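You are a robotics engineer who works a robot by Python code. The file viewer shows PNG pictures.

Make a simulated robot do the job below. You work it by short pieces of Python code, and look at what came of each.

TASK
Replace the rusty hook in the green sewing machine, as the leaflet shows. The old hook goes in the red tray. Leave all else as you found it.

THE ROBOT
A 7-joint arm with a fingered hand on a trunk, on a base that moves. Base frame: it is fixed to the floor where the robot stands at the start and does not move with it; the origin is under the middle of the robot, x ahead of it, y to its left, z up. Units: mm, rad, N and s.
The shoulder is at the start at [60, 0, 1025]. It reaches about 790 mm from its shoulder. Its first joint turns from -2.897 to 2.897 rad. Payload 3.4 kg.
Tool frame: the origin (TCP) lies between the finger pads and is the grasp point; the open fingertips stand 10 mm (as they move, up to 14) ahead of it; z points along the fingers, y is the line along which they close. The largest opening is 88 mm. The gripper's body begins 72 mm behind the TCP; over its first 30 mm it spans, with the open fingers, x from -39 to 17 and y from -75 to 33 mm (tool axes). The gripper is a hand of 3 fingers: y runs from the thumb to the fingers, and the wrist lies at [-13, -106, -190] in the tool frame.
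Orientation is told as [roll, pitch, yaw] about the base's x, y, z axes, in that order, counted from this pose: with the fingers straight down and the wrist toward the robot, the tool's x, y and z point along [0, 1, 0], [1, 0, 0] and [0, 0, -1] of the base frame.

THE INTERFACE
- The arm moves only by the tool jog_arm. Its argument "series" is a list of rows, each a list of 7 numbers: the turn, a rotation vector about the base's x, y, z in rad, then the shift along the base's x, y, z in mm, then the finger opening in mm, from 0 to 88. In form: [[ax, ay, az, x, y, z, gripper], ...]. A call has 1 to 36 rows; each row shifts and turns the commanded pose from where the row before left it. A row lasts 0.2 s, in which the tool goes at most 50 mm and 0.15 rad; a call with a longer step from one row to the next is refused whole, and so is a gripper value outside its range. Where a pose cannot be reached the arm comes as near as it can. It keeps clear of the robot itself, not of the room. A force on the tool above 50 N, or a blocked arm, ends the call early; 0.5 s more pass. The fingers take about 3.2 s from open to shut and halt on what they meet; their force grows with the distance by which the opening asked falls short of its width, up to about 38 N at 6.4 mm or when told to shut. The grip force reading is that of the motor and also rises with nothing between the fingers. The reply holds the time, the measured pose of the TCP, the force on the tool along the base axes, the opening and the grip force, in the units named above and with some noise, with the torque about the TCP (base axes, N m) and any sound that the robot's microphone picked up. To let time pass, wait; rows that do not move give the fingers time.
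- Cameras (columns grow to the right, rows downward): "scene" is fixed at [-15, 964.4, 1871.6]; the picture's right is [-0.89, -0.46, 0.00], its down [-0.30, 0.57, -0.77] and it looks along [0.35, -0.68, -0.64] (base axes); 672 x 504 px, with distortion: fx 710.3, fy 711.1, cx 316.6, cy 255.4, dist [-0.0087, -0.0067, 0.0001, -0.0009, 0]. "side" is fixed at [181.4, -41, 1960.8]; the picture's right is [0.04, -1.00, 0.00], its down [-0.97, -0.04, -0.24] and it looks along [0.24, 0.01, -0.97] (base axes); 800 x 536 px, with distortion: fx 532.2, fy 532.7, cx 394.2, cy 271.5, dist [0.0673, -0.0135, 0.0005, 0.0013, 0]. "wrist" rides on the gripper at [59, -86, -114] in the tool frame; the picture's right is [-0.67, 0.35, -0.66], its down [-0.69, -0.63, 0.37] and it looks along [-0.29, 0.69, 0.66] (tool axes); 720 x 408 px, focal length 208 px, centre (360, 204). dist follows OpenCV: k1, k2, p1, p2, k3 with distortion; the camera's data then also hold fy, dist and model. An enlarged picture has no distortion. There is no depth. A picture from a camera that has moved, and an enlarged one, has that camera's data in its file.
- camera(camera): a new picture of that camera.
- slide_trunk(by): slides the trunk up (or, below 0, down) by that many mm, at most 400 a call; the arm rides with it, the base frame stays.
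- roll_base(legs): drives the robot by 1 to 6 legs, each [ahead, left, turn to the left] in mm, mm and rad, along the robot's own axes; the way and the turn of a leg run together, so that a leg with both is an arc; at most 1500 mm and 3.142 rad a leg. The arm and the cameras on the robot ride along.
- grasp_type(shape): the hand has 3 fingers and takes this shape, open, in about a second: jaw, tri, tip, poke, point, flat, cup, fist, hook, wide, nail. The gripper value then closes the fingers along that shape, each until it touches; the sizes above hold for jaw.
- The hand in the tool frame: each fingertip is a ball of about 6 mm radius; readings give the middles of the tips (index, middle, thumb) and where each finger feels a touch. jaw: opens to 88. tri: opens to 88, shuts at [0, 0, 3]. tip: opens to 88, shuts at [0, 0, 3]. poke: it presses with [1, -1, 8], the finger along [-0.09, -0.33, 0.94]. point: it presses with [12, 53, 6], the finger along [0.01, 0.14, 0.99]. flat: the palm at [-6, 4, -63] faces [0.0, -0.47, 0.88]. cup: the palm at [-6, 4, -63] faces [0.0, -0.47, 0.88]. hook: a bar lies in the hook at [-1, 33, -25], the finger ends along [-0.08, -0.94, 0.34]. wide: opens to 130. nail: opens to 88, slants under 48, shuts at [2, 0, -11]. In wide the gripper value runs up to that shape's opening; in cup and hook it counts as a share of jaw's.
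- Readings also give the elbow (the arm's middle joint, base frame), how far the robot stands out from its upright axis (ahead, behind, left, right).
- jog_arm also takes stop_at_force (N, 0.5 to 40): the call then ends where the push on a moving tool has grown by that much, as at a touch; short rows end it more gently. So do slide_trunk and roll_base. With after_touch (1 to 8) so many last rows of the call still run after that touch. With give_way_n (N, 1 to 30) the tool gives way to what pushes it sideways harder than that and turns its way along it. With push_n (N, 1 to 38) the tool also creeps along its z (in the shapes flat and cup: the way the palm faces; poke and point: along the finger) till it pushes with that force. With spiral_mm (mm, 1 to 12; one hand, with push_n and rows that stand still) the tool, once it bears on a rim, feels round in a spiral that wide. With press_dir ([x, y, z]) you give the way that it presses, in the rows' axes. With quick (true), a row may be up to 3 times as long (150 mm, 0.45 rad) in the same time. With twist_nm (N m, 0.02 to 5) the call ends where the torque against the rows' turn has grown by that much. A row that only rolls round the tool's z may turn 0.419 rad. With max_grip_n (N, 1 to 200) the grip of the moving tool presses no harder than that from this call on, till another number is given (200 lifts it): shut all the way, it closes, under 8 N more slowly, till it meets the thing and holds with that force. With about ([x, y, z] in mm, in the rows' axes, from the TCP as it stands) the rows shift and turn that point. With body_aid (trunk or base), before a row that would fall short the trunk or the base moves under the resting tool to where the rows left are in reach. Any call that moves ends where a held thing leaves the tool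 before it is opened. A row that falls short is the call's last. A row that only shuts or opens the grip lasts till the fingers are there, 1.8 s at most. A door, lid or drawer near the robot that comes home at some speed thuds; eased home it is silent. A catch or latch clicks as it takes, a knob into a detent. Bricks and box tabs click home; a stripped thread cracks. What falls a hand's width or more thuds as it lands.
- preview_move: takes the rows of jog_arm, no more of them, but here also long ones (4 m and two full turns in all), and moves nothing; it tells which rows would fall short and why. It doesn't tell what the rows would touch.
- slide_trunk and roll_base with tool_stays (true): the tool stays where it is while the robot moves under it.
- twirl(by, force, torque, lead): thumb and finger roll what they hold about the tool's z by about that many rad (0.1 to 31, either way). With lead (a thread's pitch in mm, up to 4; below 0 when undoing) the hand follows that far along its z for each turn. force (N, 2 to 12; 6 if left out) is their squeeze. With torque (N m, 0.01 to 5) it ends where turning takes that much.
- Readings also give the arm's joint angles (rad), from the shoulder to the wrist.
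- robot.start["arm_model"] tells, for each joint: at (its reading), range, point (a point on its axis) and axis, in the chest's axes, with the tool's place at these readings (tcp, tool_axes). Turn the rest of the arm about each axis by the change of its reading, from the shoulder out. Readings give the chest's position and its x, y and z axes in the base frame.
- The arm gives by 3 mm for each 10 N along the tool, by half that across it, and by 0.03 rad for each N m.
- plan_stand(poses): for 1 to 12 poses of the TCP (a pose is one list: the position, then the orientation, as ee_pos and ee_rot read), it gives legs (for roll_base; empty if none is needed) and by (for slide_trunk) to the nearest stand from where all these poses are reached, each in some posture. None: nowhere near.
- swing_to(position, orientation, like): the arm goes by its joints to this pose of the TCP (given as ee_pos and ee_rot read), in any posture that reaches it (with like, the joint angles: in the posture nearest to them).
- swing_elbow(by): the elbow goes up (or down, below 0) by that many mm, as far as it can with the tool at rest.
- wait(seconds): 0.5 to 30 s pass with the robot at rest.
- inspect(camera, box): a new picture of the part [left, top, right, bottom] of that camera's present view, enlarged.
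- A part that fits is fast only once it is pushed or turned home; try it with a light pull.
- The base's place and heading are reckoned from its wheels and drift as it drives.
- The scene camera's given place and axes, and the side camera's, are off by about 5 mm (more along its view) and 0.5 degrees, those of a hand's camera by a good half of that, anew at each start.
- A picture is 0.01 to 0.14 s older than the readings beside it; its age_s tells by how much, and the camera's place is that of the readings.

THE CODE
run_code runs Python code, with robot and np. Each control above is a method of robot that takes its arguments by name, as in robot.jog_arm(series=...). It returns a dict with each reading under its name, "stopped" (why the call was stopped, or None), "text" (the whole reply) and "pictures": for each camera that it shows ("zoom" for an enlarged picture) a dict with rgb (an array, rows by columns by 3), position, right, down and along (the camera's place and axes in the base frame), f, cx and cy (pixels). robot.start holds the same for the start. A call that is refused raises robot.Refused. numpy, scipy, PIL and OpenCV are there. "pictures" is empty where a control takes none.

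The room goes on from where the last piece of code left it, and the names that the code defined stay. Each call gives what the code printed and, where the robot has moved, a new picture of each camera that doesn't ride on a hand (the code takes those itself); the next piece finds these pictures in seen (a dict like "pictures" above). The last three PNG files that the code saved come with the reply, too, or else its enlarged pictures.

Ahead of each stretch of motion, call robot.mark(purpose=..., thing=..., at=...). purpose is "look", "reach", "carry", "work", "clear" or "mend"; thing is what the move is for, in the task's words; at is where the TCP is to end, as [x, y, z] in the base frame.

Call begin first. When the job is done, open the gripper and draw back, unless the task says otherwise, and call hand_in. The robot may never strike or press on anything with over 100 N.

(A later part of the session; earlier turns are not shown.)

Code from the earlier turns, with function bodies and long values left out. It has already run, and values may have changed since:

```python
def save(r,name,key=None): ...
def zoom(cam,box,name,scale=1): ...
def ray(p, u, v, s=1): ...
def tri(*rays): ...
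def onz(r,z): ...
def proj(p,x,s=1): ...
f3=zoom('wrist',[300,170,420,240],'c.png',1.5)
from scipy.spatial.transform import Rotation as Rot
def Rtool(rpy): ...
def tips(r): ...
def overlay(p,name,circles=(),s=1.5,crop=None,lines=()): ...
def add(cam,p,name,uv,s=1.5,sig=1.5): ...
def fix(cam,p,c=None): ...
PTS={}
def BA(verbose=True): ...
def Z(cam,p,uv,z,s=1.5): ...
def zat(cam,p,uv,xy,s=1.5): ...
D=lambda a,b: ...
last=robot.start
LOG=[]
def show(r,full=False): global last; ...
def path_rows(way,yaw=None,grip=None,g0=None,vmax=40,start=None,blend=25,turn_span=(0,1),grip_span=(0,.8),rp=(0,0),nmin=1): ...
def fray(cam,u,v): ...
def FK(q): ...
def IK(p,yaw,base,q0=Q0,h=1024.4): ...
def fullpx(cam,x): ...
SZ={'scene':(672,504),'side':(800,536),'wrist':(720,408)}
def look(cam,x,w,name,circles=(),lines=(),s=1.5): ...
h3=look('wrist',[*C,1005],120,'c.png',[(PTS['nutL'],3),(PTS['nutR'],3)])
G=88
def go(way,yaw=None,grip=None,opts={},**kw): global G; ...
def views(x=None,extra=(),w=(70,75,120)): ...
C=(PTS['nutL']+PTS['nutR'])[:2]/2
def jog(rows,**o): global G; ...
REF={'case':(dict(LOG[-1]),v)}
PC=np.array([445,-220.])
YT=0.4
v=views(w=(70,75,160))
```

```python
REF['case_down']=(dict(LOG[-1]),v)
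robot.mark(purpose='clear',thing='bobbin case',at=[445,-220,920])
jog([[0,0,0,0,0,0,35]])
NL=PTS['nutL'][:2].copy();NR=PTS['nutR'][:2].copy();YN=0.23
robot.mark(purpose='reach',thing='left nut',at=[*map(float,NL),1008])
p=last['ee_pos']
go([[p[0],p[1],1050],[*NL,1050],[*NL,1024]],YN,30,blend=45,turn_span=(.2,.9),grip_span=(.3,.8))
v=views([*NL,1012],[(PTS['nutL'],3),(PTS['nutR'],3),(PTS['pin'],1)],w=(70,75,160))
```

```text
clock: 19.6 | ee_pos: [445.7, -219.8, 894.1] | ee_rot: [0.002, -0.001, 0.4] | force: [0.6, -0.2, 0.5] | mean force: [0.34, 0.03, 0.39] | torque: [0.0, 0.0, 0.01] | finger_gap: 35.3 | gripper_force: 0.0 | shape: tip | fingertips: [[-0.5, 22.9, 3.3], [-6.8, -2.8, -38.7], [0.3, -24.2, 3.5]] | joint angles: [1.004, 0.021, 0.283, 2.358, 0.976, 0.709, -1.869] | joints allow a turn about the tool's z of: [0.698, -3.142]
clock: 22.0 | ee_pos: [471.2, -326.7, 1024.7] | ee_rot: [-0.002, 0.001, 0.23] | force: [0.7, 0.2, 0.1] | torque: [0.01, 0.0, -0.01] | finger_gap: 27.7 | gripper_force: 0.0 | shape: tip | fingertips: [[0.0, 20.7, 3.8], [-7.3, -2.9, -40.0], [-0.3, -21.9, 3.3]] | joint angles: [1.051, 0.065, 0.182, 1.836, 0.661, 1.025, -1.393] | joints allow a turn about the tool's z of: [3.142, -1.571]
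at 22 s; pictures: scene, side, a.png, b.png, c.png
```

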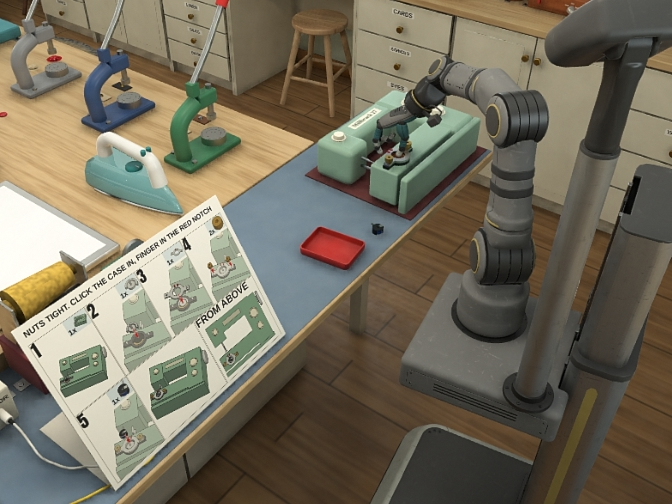

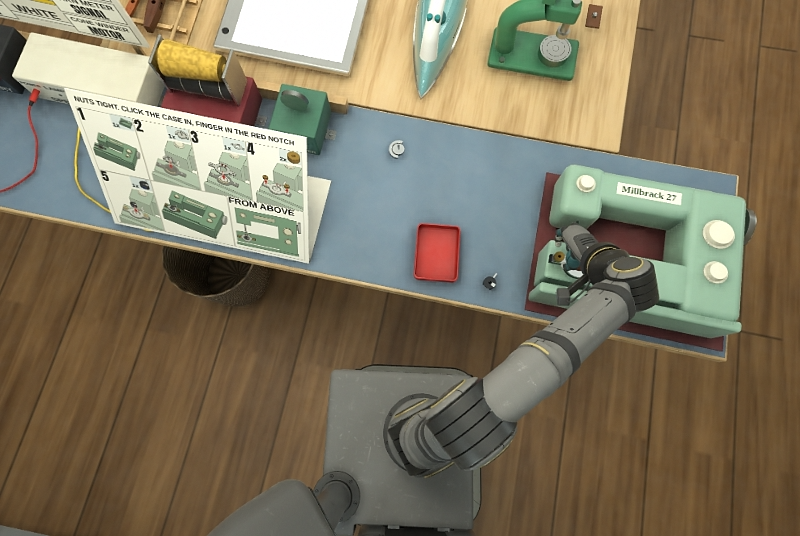

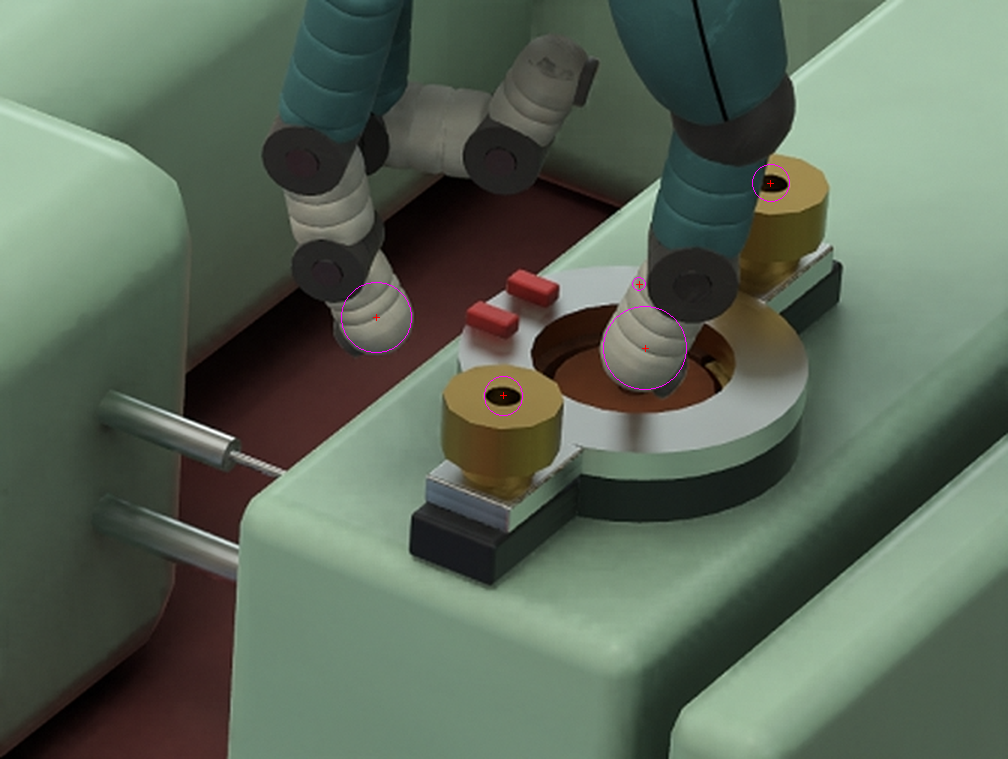

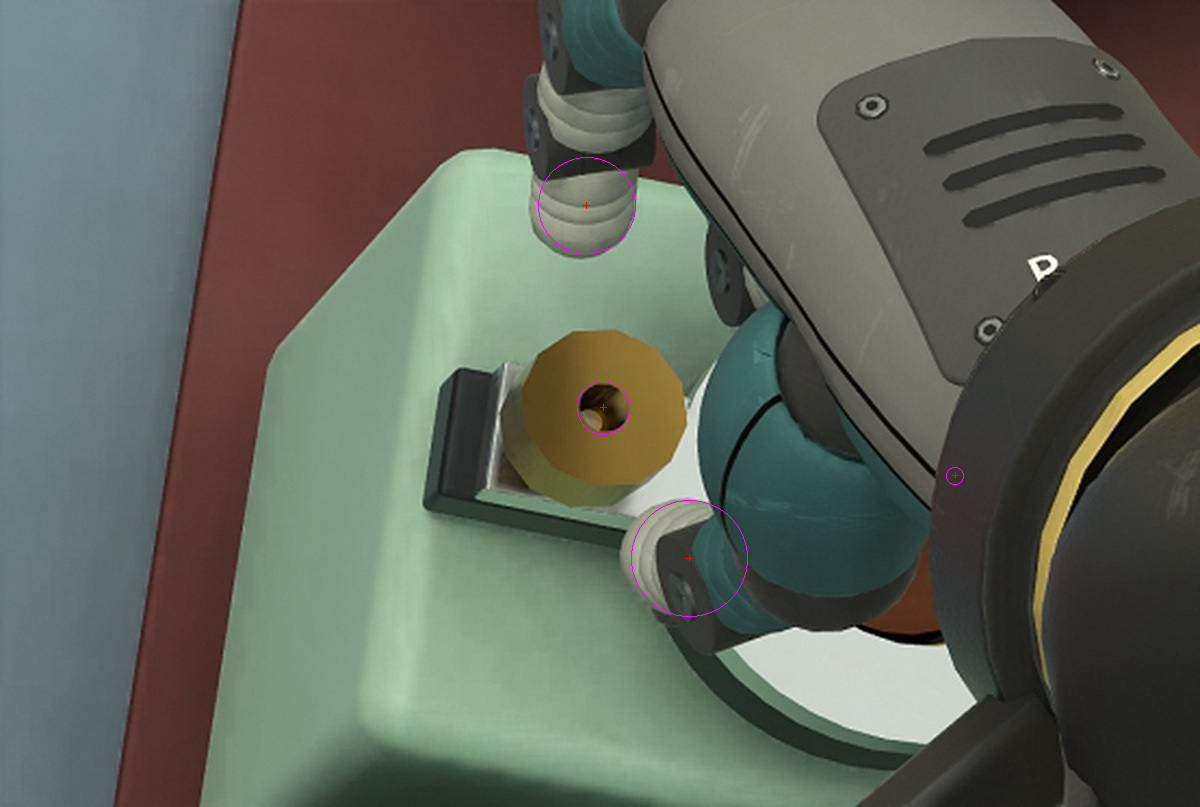

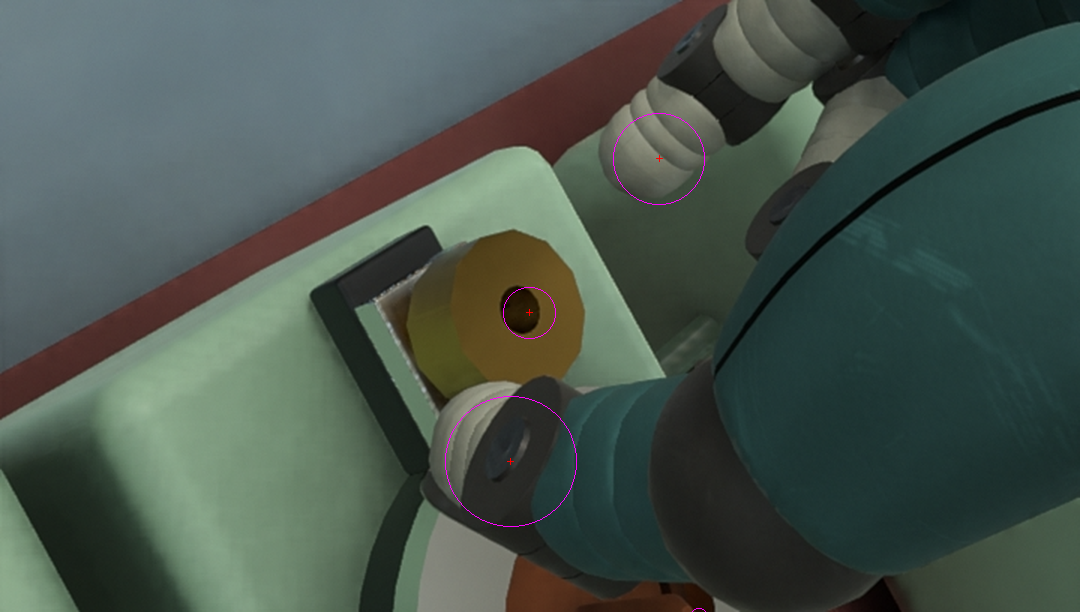

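```python
data=[(robot.start,f3),(LOG[1],h3)]+[(REF[k][0],REF[k][1][2]) for k in ('case','case_up','case_down')]+[(last,v[2])]
for r,p in data:
    R=Rtool(r['ee_rot']);print(R.T@(p['position']-np.array(r['ee_pos'])),R.T@p['along'],R.T@p['right'], r['ee_pos'], FK(r['joint angles'])[0]+r['chest position'])
```

```text
[  58.286  -86.342 -113.1  ] [-0.285  0.694  0.661] [-0.671  0.348 -0.655] [273.5, -316.7, 1189.0] [ 275.36  -315.975 1188.62 ]
[  58.485  -84.514 -113.969] [-0.286  0.692  0.662] [-0.671  0.349 -0.654] [356.6, -406.1, 1188.0] [ 358.697 -404.567 1189.17 ]
[  59.302  -85.547 -114.441] [-0.286  0.694  0.661] [-0.671  0.348 -0.655] [465.0, -366.7, 1006.3] [ 466.672 -364.768 1007.368]
[  59.177  -84.633 -112.741] [-0.284  0.695  0.661] [-0.669  0.35  -0.655] [463.0, -365.3, 1042.4] [ 464.931 -364.558 1042.839]
[  59.547  -86.525 -112.868] [-0.288  0.693  0.66 ] [-0.67   0.346 -0.656] [445.4, -219.8, 894.8] [ 446.36  -219.185  894.632]
[  59.87   -86.59  -113.533] [-0.285  0.696  0.659] [-0.669  0.348 -0.657] [471.2, -326.7, 1024.7] [ 472.854 -324.672 1024.904]
at 22 s; pictures: none, as the robot has not moved
```

```python
CT=np.mean([Rtool(r['ee_rot']).T@(p['position']-np.array(r['ee_pos'])) for r,p in data],0)
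CM=np.mean([Rtool(r['ee_rot']).T@np.array([p['right'],p['down'],p['along']]).T for r,p in data],0)
def wpose(p,r=None):
    r=last if r is None else r
    R=Rtool(r['ee_rot']);q=dict(p);q['position']=np.array(r['ee_pos'])+R@CT;q['right'],q['down'],q['along']=(R@CM).T;return q
def look(cam,x,w,name,circles=(),lines=(),s=1.5):
    u=fullpx(cam,x);W,H=SZ[cam];h=w*H/W
    l=int(round(np.clip(u[0]-w/2,0,W-w)));t=int(round(np.clip(u[1]-h/2,0,H-h)))
    p=robot.inspect(camera=cam,box=[l,t,l+int(w),t+int(h)])['pictures']['zoom']
    if cam=='wrist': p=wpose(p)
    overlay(fix(cam,p),name,circles,s,lines=lines);return p
def rel(d,g=None,n=None,vmax=8,**o):
    g=G if g is None else g
    rows=path_rows([d],None,g,G,vmax=vmax,start=([0,0,0],[0,0,0]),nmin=n or 1)
    return jog(rows,**o)
rel([-0.1,-0.3,-16.2],27)
REF['nutL_open']=(dict(LOG[-1]),)
robot.mark(purpose='work',thing='left nut',at=[*map(float,NL),1014])
show(robot.twirl(by=-6.28,lead=-1.0,force=8))
v=views([*NL,1008],[(PTS['nutL'],3),(PTS['nutR'],3),(PTS['pin'],1)],w=(70,75,160))
```

```text
clock: 23.0 | ee_pos: [472.3, -327.1, 1006.9] | ee_rot: [-0.003, 0.001, 0.23] | force: [0.3, 0.0, -1.2] | torque: [0.02, 0.02, 0.01] | finger_gap: 26.3 | gripper_force: 0.2 | shape: tip | fingertips: [[1.6, 19.8, 3.9], [-7.3, -2.9, -40.0], [0.3, -20.6, 2.6]] | joint angles: [1.049, 0.084, 0.18, 1.873, 0.681, 0.979, -1.431] | joints allow a turn about the tool's z of: [3.316, -1.745]
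clock: 52.3 | ee_pos: [470.4, -327.8, 1008.9] | ee_rot: [-0.006, 0.005, 0.217] | force: [0.8, 0.4, 0.3] | mean force: [0.44, 1.36, -0.09] | torque: [0.0, 0.02, 0.04] | finger_gap: 16.9 | gripper_force: 0.0 | shape: tip | fingertips: [[-0.3, 13.9, 3.6], [-6.6, -1.8, -49.1], [0.6, -15.1, 3.6]] | touch: [[1.3, 9.4, 2.8], -, -] | joint angles: [0.794, 0.075, -0.086, 1.874, 0.7, 0.988, -1.435] | fingers rolled: -6.283 | strokes: 3
at 52 s; pictures: scene, side, a.png, b.png, c.png
```

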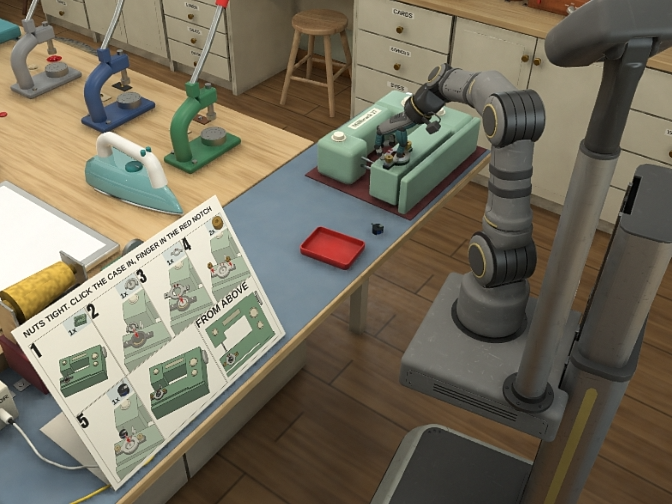

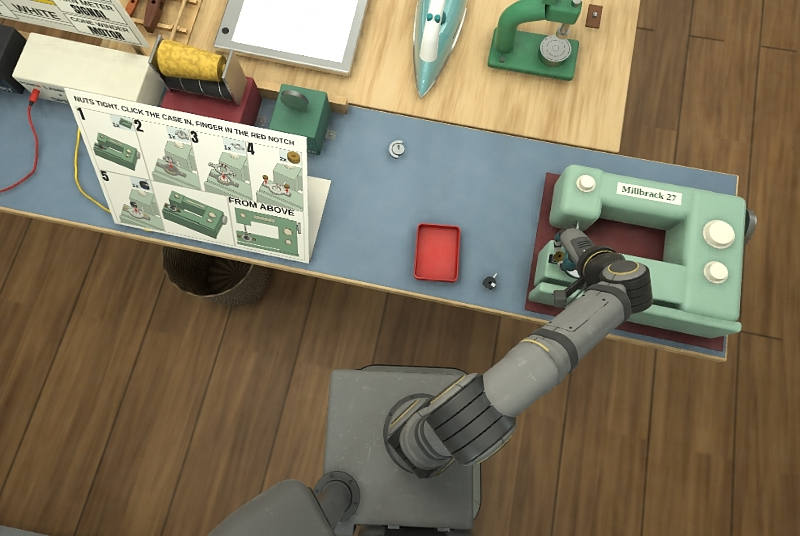

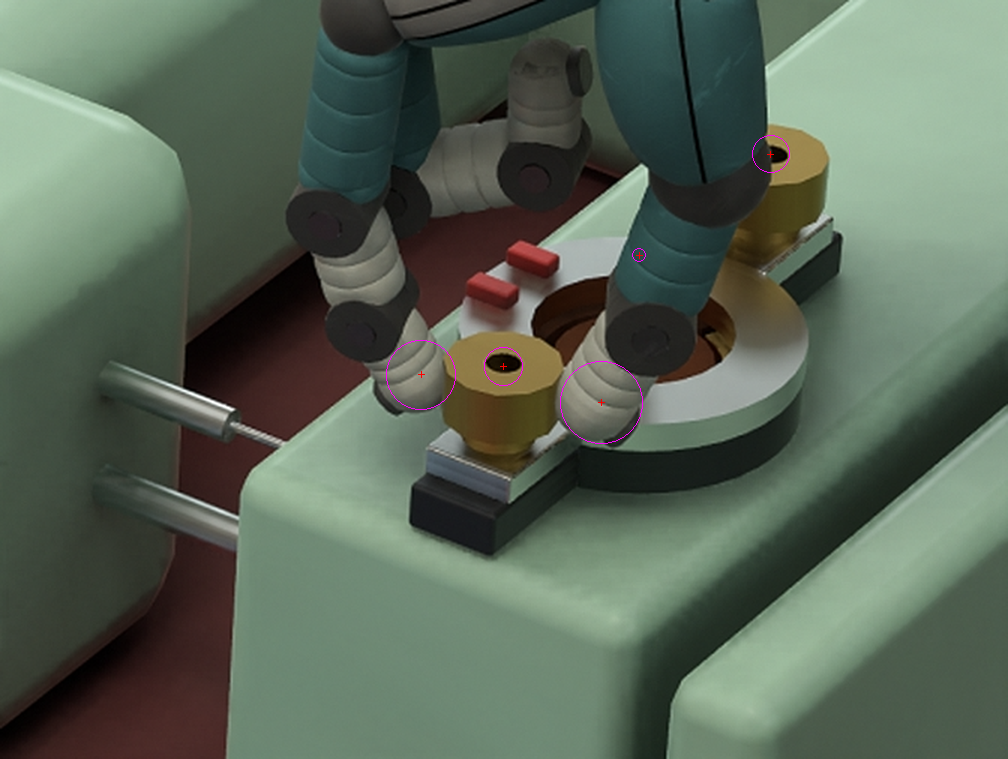

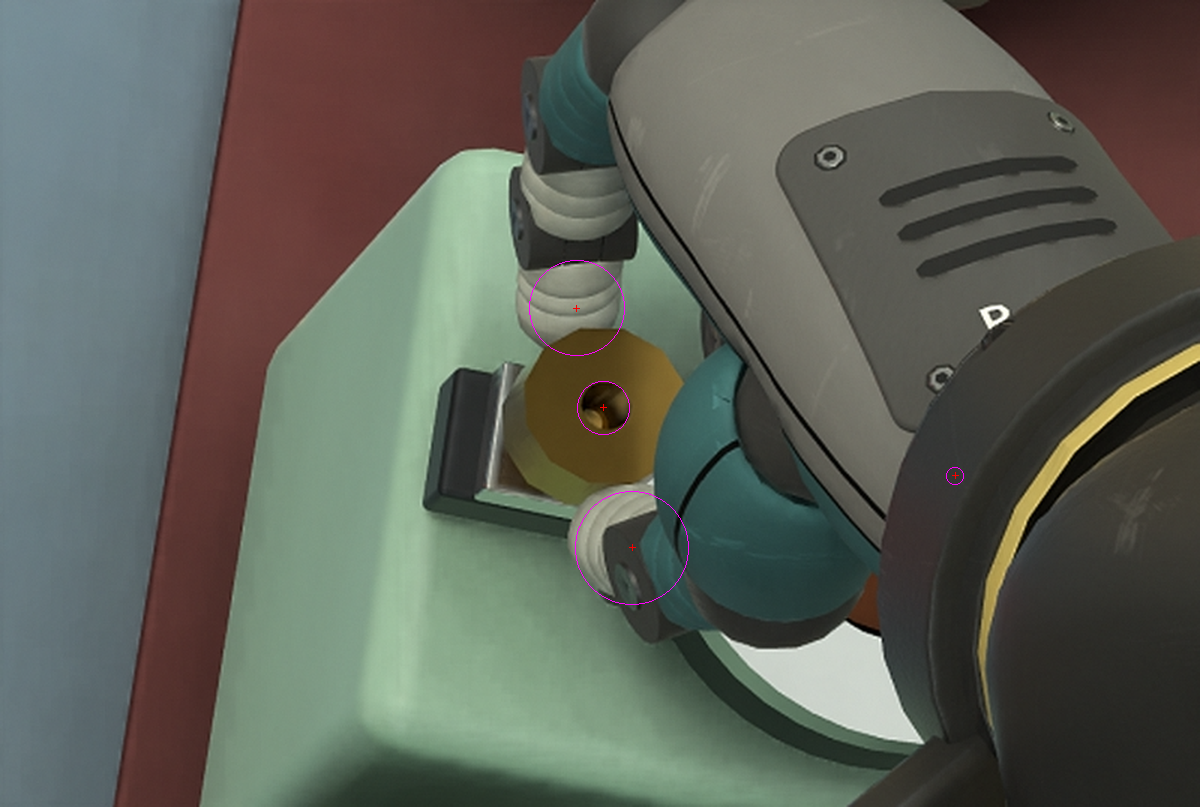

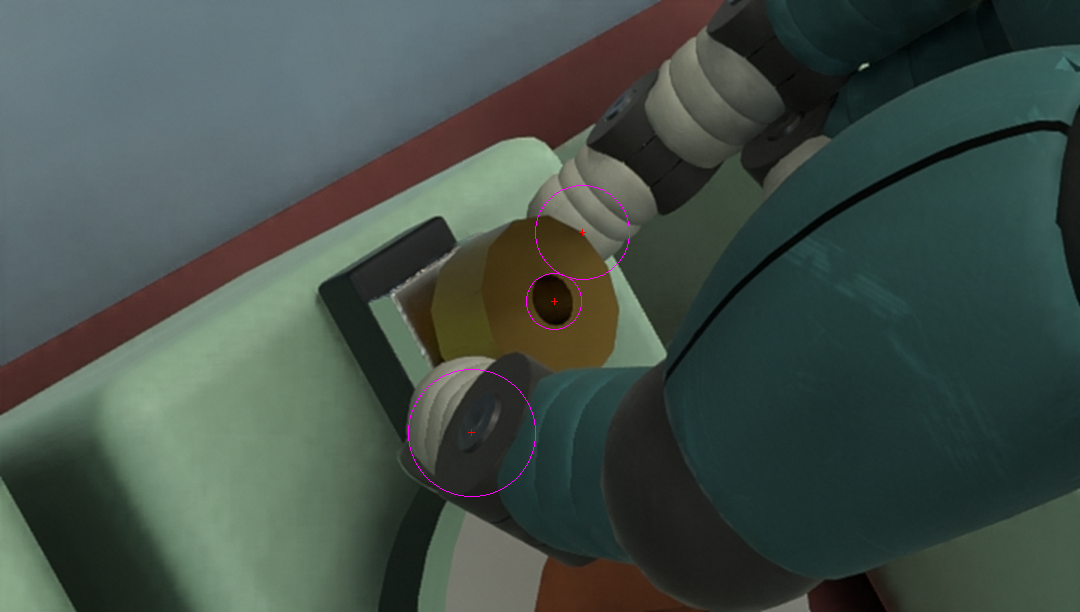

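```python
print(zat('scene',v[0],(503.5,362),NL))
show(robot.twirl(by=-31,lead=-0.8,force=6))
v=views([*NL,1008],[(PTS['nutL'],3),(PTS['nutR'],3),(PTS['pin'],1)],w=(70,75,160))
```

```text
[ 470.836 -326.415 1010.696]
clock: 105.1 | ee_pos: [469.8, -328.9, 1016.3] | ee_rot: [-0.019, 0.013, 1.609] | force: [0.6, -0.9, -0.1] | torque: [0.0, 0.01, -0.03] | finger_gap: 14.7 | gripper_force: 6.8 | shape: tip | fingertips: [[1.7, 13.3, 2.6], [-7.9, -1.8, -50.0], [-0.9, -13.5, 2.9]] | touch: [[0.9, 9.1, 2.2], -, [-1.1, -8.3, 2.8]] | joint angles: [0.66, 0.585, -0.206, 1.157, 0.532, 1.894, -2.431] | fingers rolled: -13.963 | strokes: 5 | stopped: it has come off its thread and is still held
at 105 s; pictures: scene, side, a.png, b.png, c.png
```

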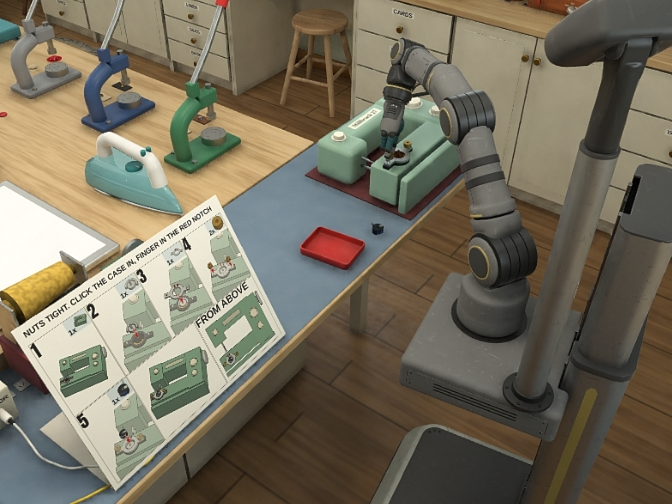

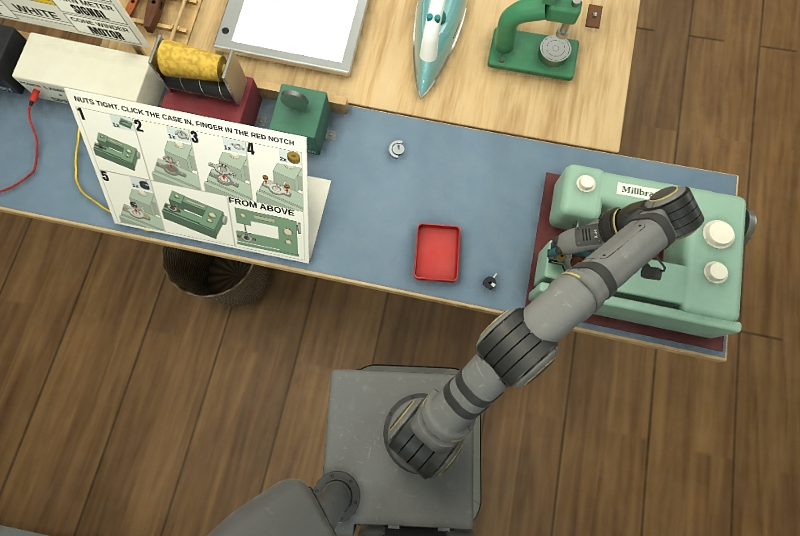

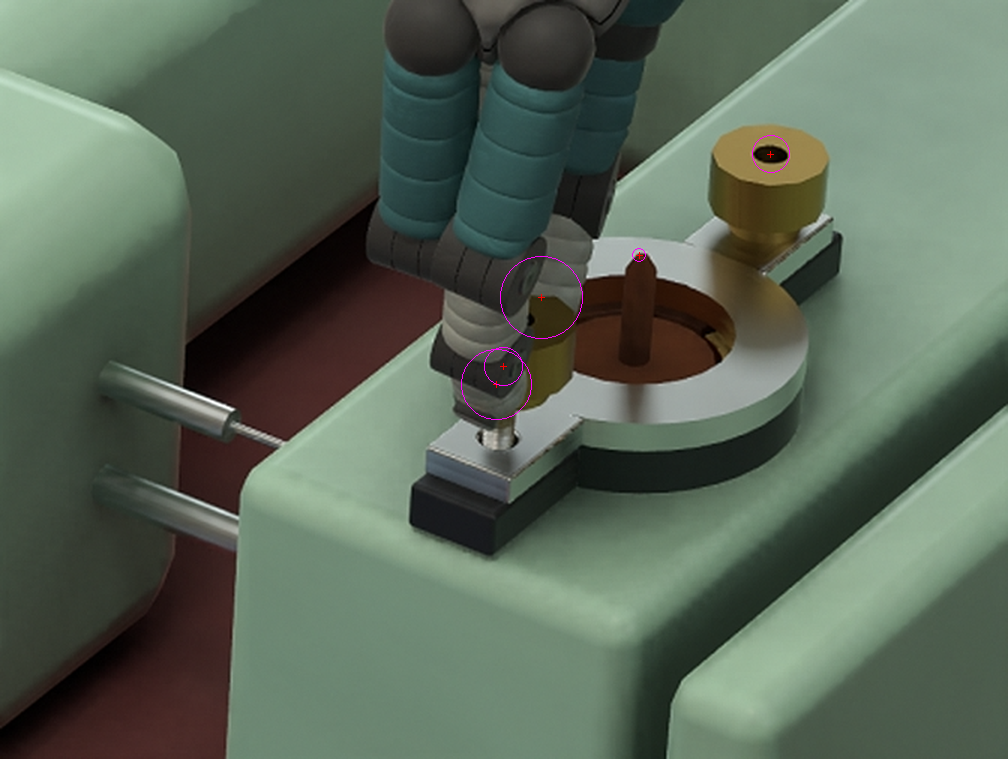

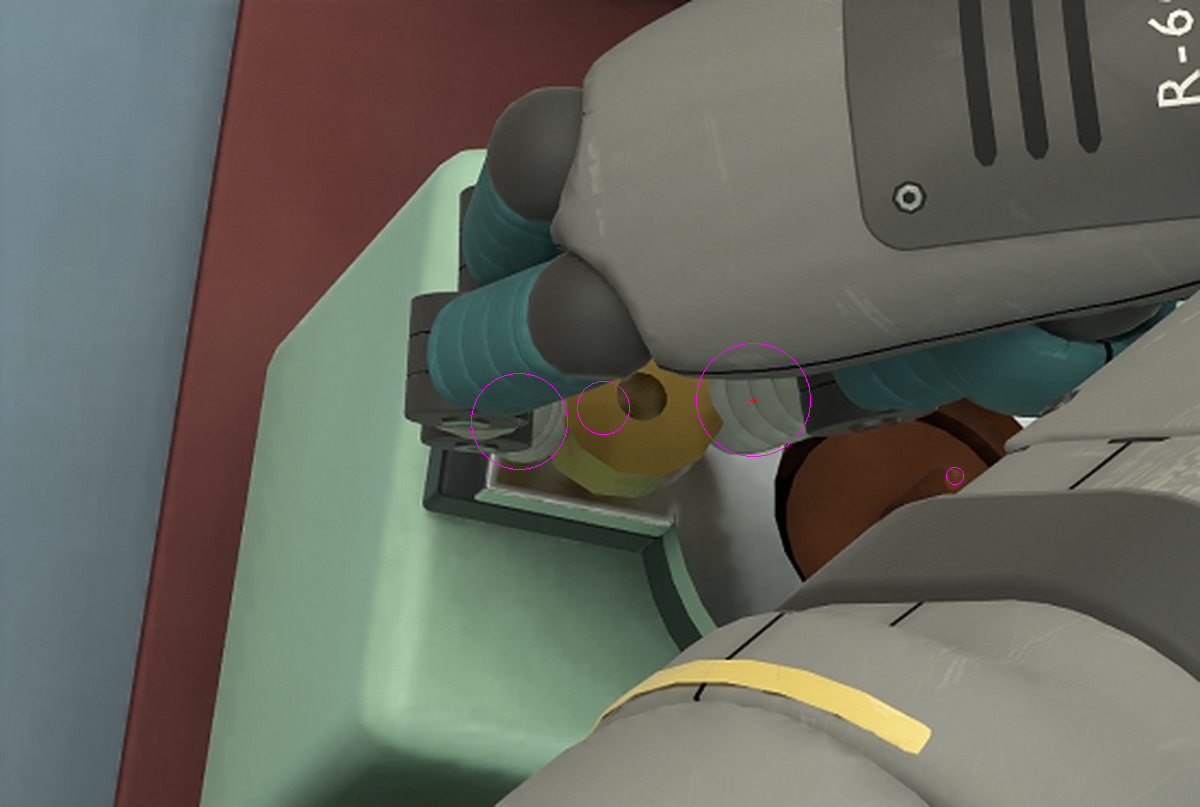

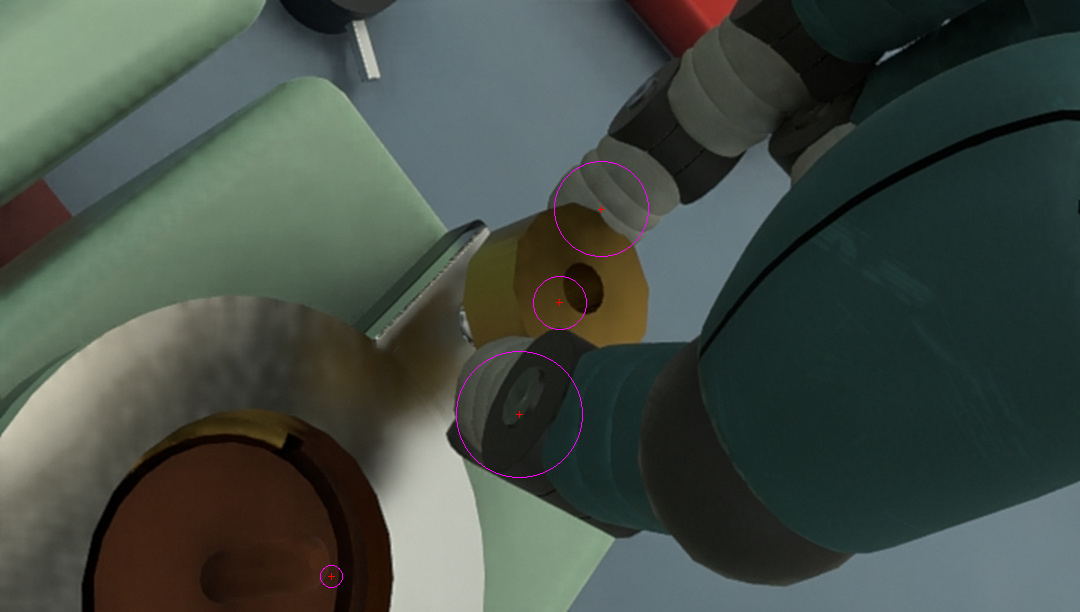

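```python
PNL=np.array([520,-222.])
robot.mark(purpose='carry',thing='left nut',at=[520,-222,892])
p=last['ee_pos']
go([[p[0],p[1],1045],[*PNL,1040],[*PNL,901]],YT,0,blend=45,turn_span=(.05,.65))
def level_rows(yaw,n):
    rv=(Rot.from_euler('xyz',[0,0,yaw])*Rot.from_euler('xyz',last['ee_rot']).inv()).as_rotvec()
    return rv/n if np.linalg.norm(rv)>.006 else np.zeros(3)
rv=level_rows(YT,3)
jog([[*rv,0,0,-1.5,0]]*3+[[0,0,0,0,0,-1,0]]*9,stop_at_force=2)
v=views(w=(70,75,160))
```

```text
clock: 109.6 | ee_pos: [519.3, -219.1, 902.9] | ee_rot: [0.002, 0.0, 0.405] | force: [0.2, 0.0, 0.0] | torque: [0.02, -0.01, 0.0] | finger_gap: 0.1 | gripper_force: 3.0 | shape: tip | fingertips: [[2.0, 3.0, 3.9], [-6.9, -2.7, -44.7], [-0.3, -5.9, 1.9]] | joint angles: [0.419, 0.201, -0.168, 2.101, 0.969, 0.696, -1.705] | joints allow a turn about the tool's z of: [0.524, -2.793] | heard: thud
clock: 112.6 | ee_pos: [520.6, -219.5, 889.2] | ee_rot: [0.002, 0.001, 0.404] | force: [-0.1, 0.4, 0.9] | torque: [0.02, 0.0, 0.0] | finger_gap: 2.0 | gripper_force: 14.3 | shape: tip | fingertips: [[2.2, -0.5, 1.5], [-7.1, -2.1, -46.6], [-2.3, -4.6, 0.8]] | joint angles: [0.428, 0.234, -0.159, 2.107, 1.012, 0.677, -1.756] | joints allow a turn about the tool's z of: [0.524, -2.793] | stopped in row 12: the force on the tool changed by as much as was asked; the commanded pose now lies on the row's line, as far along as the tool got
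at 113 s; pictures: scene, side, a.png, b.png, c.png
```

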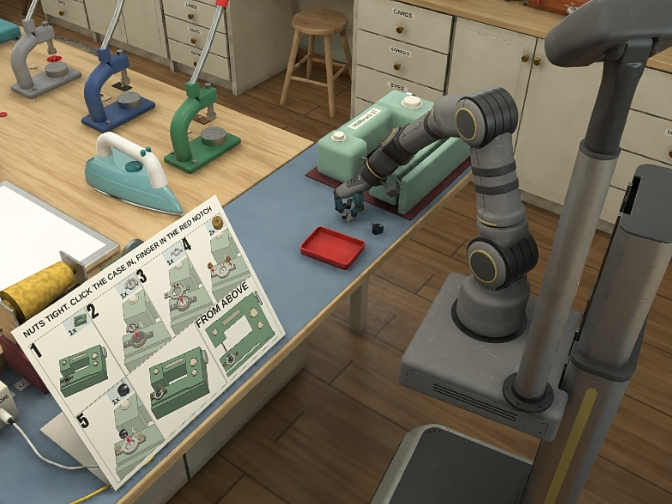

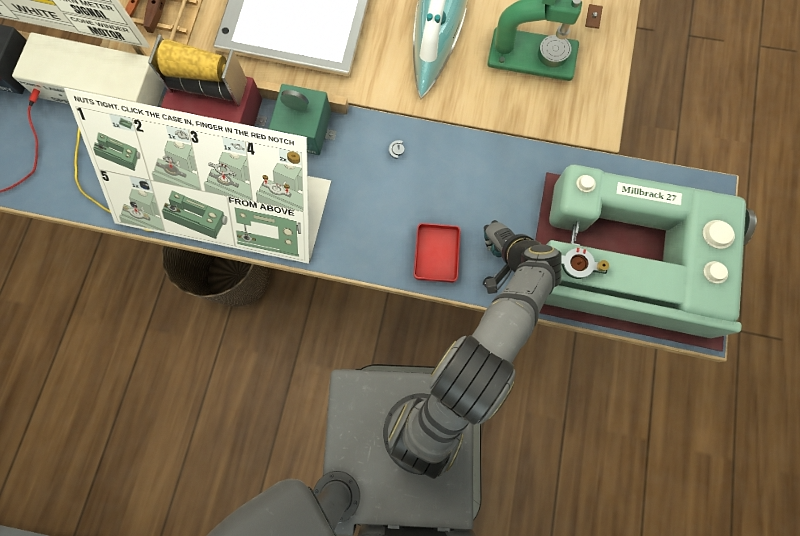

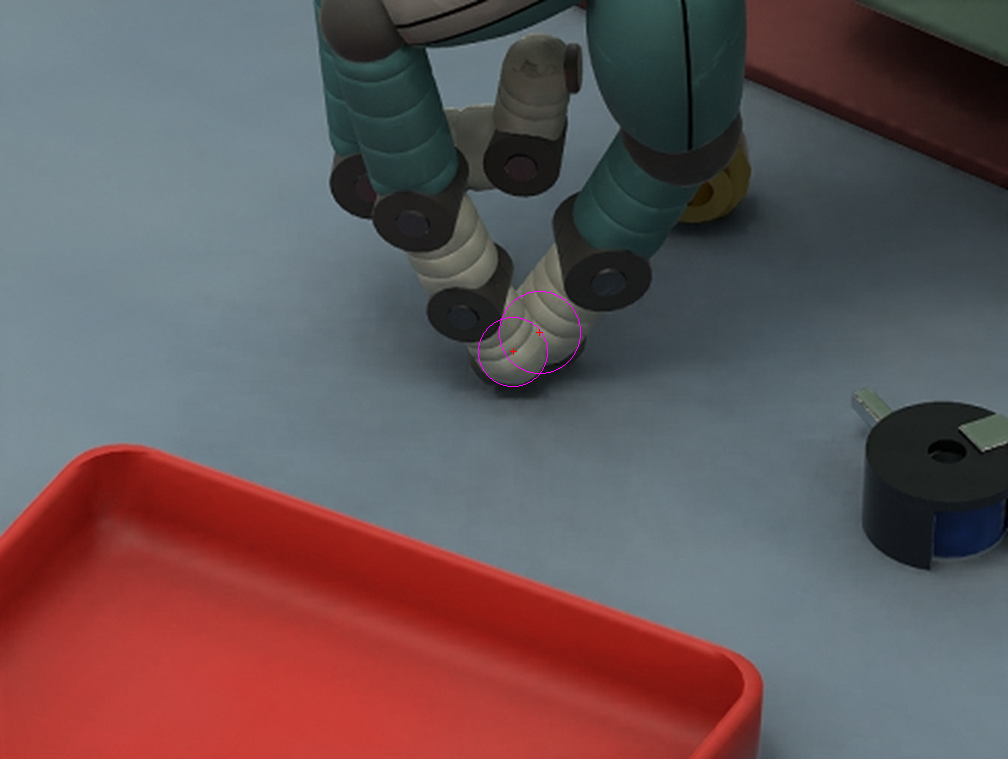

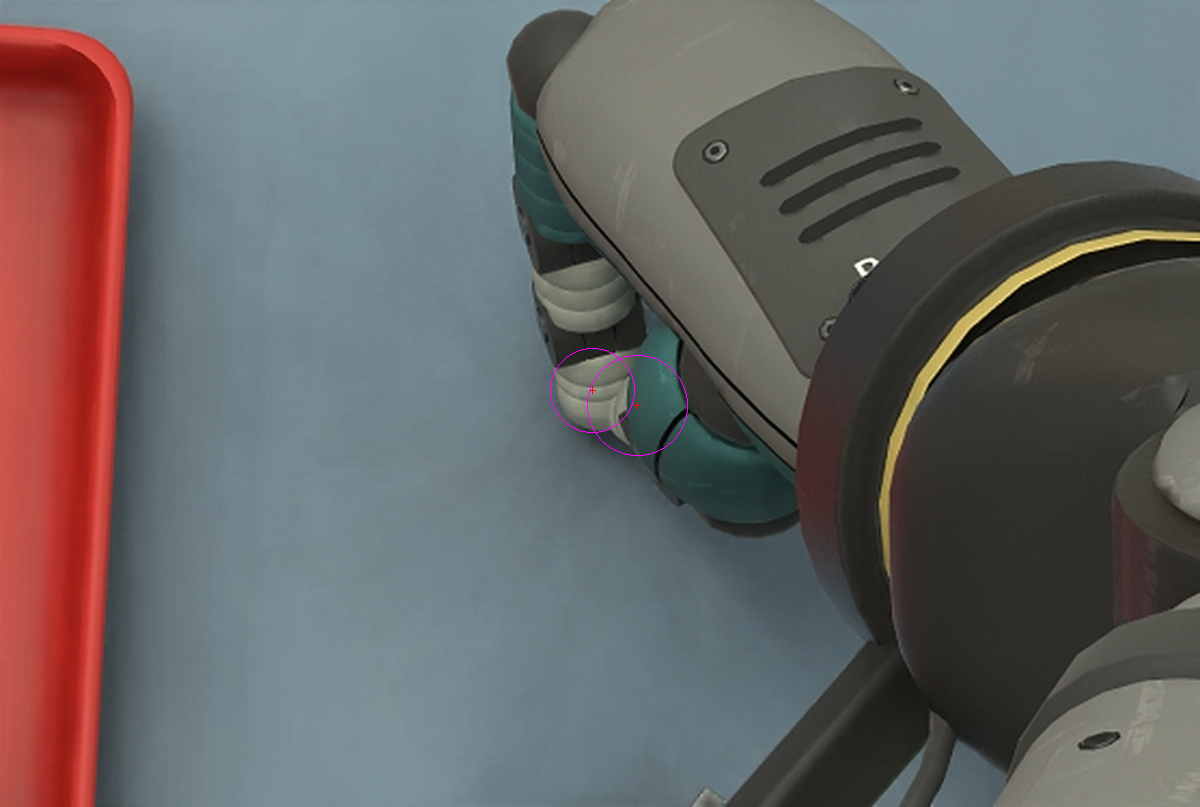

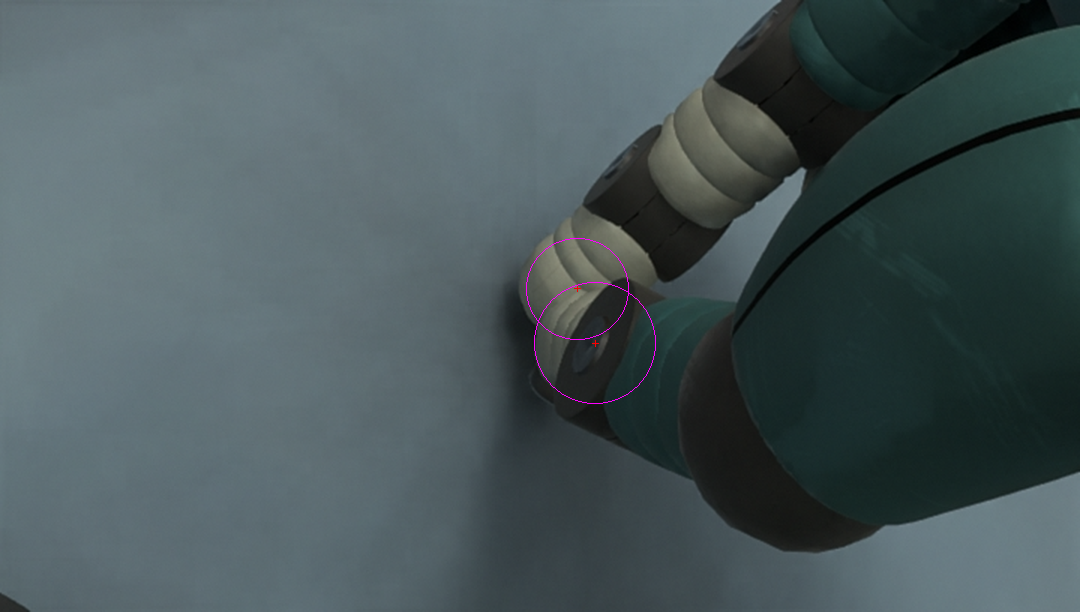

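```python
import time
x=Z('scene',v[0],(708,180),889);print(x)
a=look('scene',x,40,'a.png');time.sleep(1.5)
b=look('scene',x,40,'b.png')
save(robot.camera(camera='wrist'),'c.png');print(LOG[-2]['text'])
```

```text
[ 510.262 -272.343  889.   ]
clock: 109.6
ee_pos: [519.3, -219.1, 902.9]
ee_rot: [0.002, 0.0, 0.405]
force: [0.2, 0.0, 0.0]
torque: [0.02, -0.01, 0.0]
finger_gap: 0.1
gripper_force: 3.0
shape: tip
fingertips: [[2.0, 3.0, 3.9], [-6.9, -2.7, -44.7], [-0.3, -5.9, 1.9]]
joint angles: [0.419, 0.201, -0.168, 2.101, 0.969, 0.696, -1.705]
elbow: [218.3, -130.0, 1273.8]
joints allow a turn about the tool's z of: [0.524, -2.793]
trunk travel left (down, up): [-498.0, 92.0]
robot x, y, heading: [86.7, -87.0, -0.002]
stands out: [476.0, 278.0, 275.0, 276.0]
chest position: [84.5, -87.4, 1025.3]
chest axes: [[1.0, 0.0001, 0.0004], [-0.0001, 1.0, -0.0002], [-0.0004, 0.0002, 1.0]]
heard: thud
at 113 s; pictures: a.png, b.png, c.png
```

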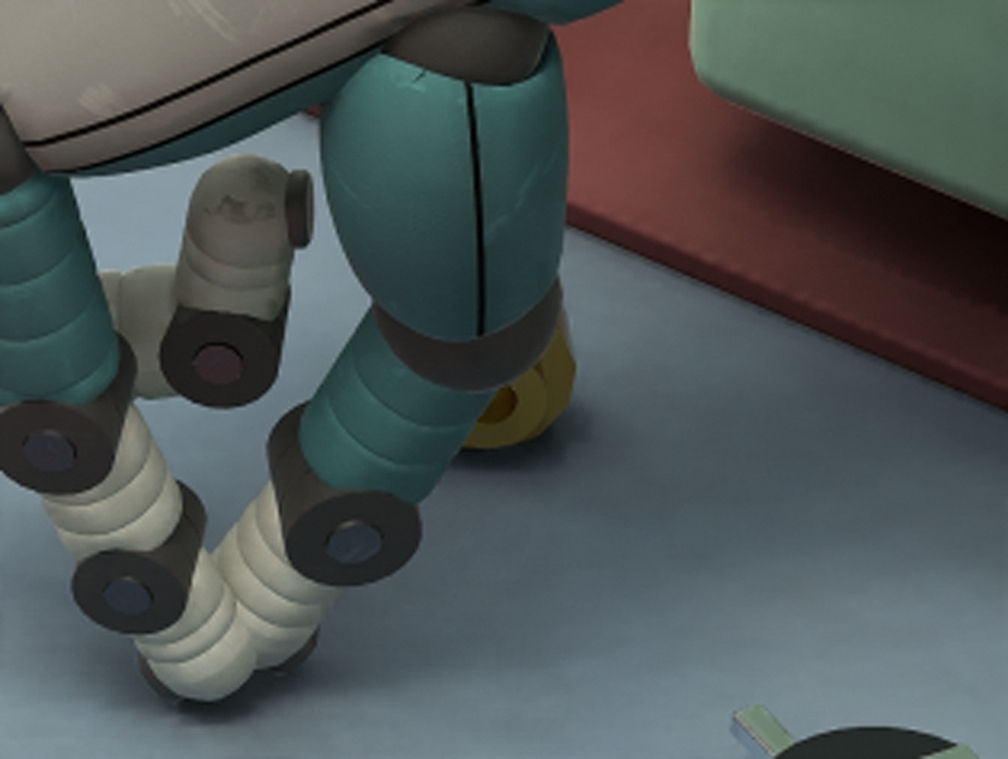

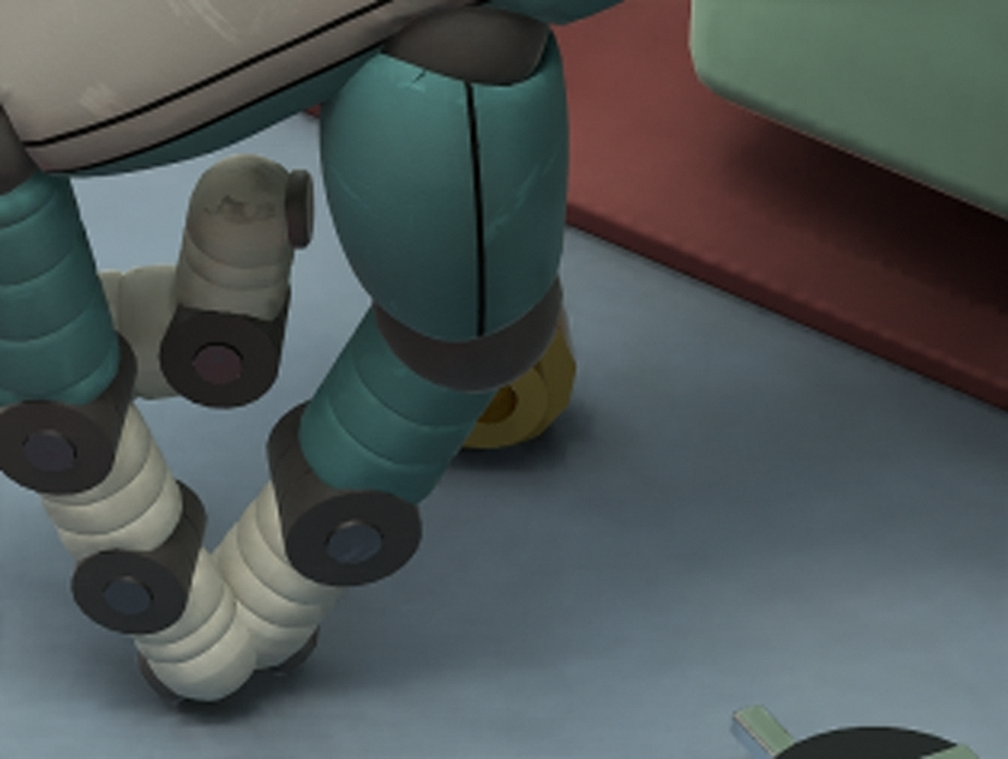

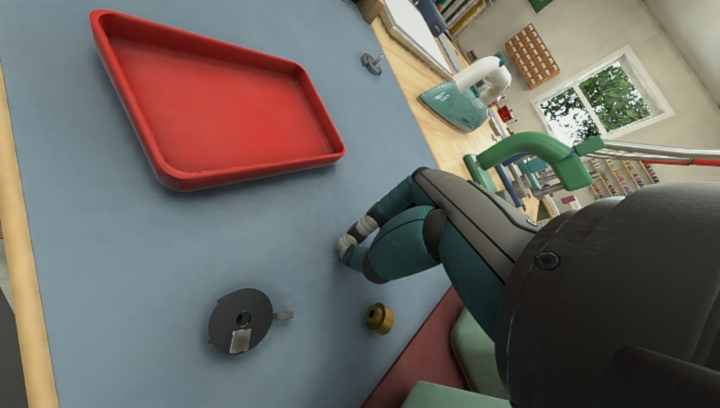

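```python
fn_w=look('wrist',x,120,'a.png')
robot.mark(purpose='reach',thing='right nut',at=[*map(float,NR),1008])
p=last['ee_pos']
go([[p[0],p[1],1052],[*NR,1052],[*NR,1022]],YN,28,blend=45,turn_span=(.2,.9),grip_span=(.1,.7))
fn_s=look('scene',x,50,'b.png')
v=[look('wrist',[*NR,1010],160,'c.png',[(PTS['nutR'],3),(tips(last)[0],5.5),(tips(last)[2],6.5)])]
```

```text
clock: 115.6 | ee_pos: [455.0, -408.8, 1024.0] | ee_rot: [0.003, -0.006, 0.232] | force: [-0.3, -0.6, -0.3] | torque: [0.01, -0.01, -0.02] | finger_gap: 26.5 | gripper_force: 0.0 | shape: tip | fingertips: [[-0.3, 21.1, 3.9], [-7.6, -3.2, -40.5], [0.0, -21.7, 2.6]] | joint angles: [0.698, 0.309, -0.41, 1.56, 0.805, 1.227, -1.569] | joints allow a turn about the tool's z of: [3.316, -1.047]
at 116 s; pictures: scene, side, a.png, b.png, c.png
```

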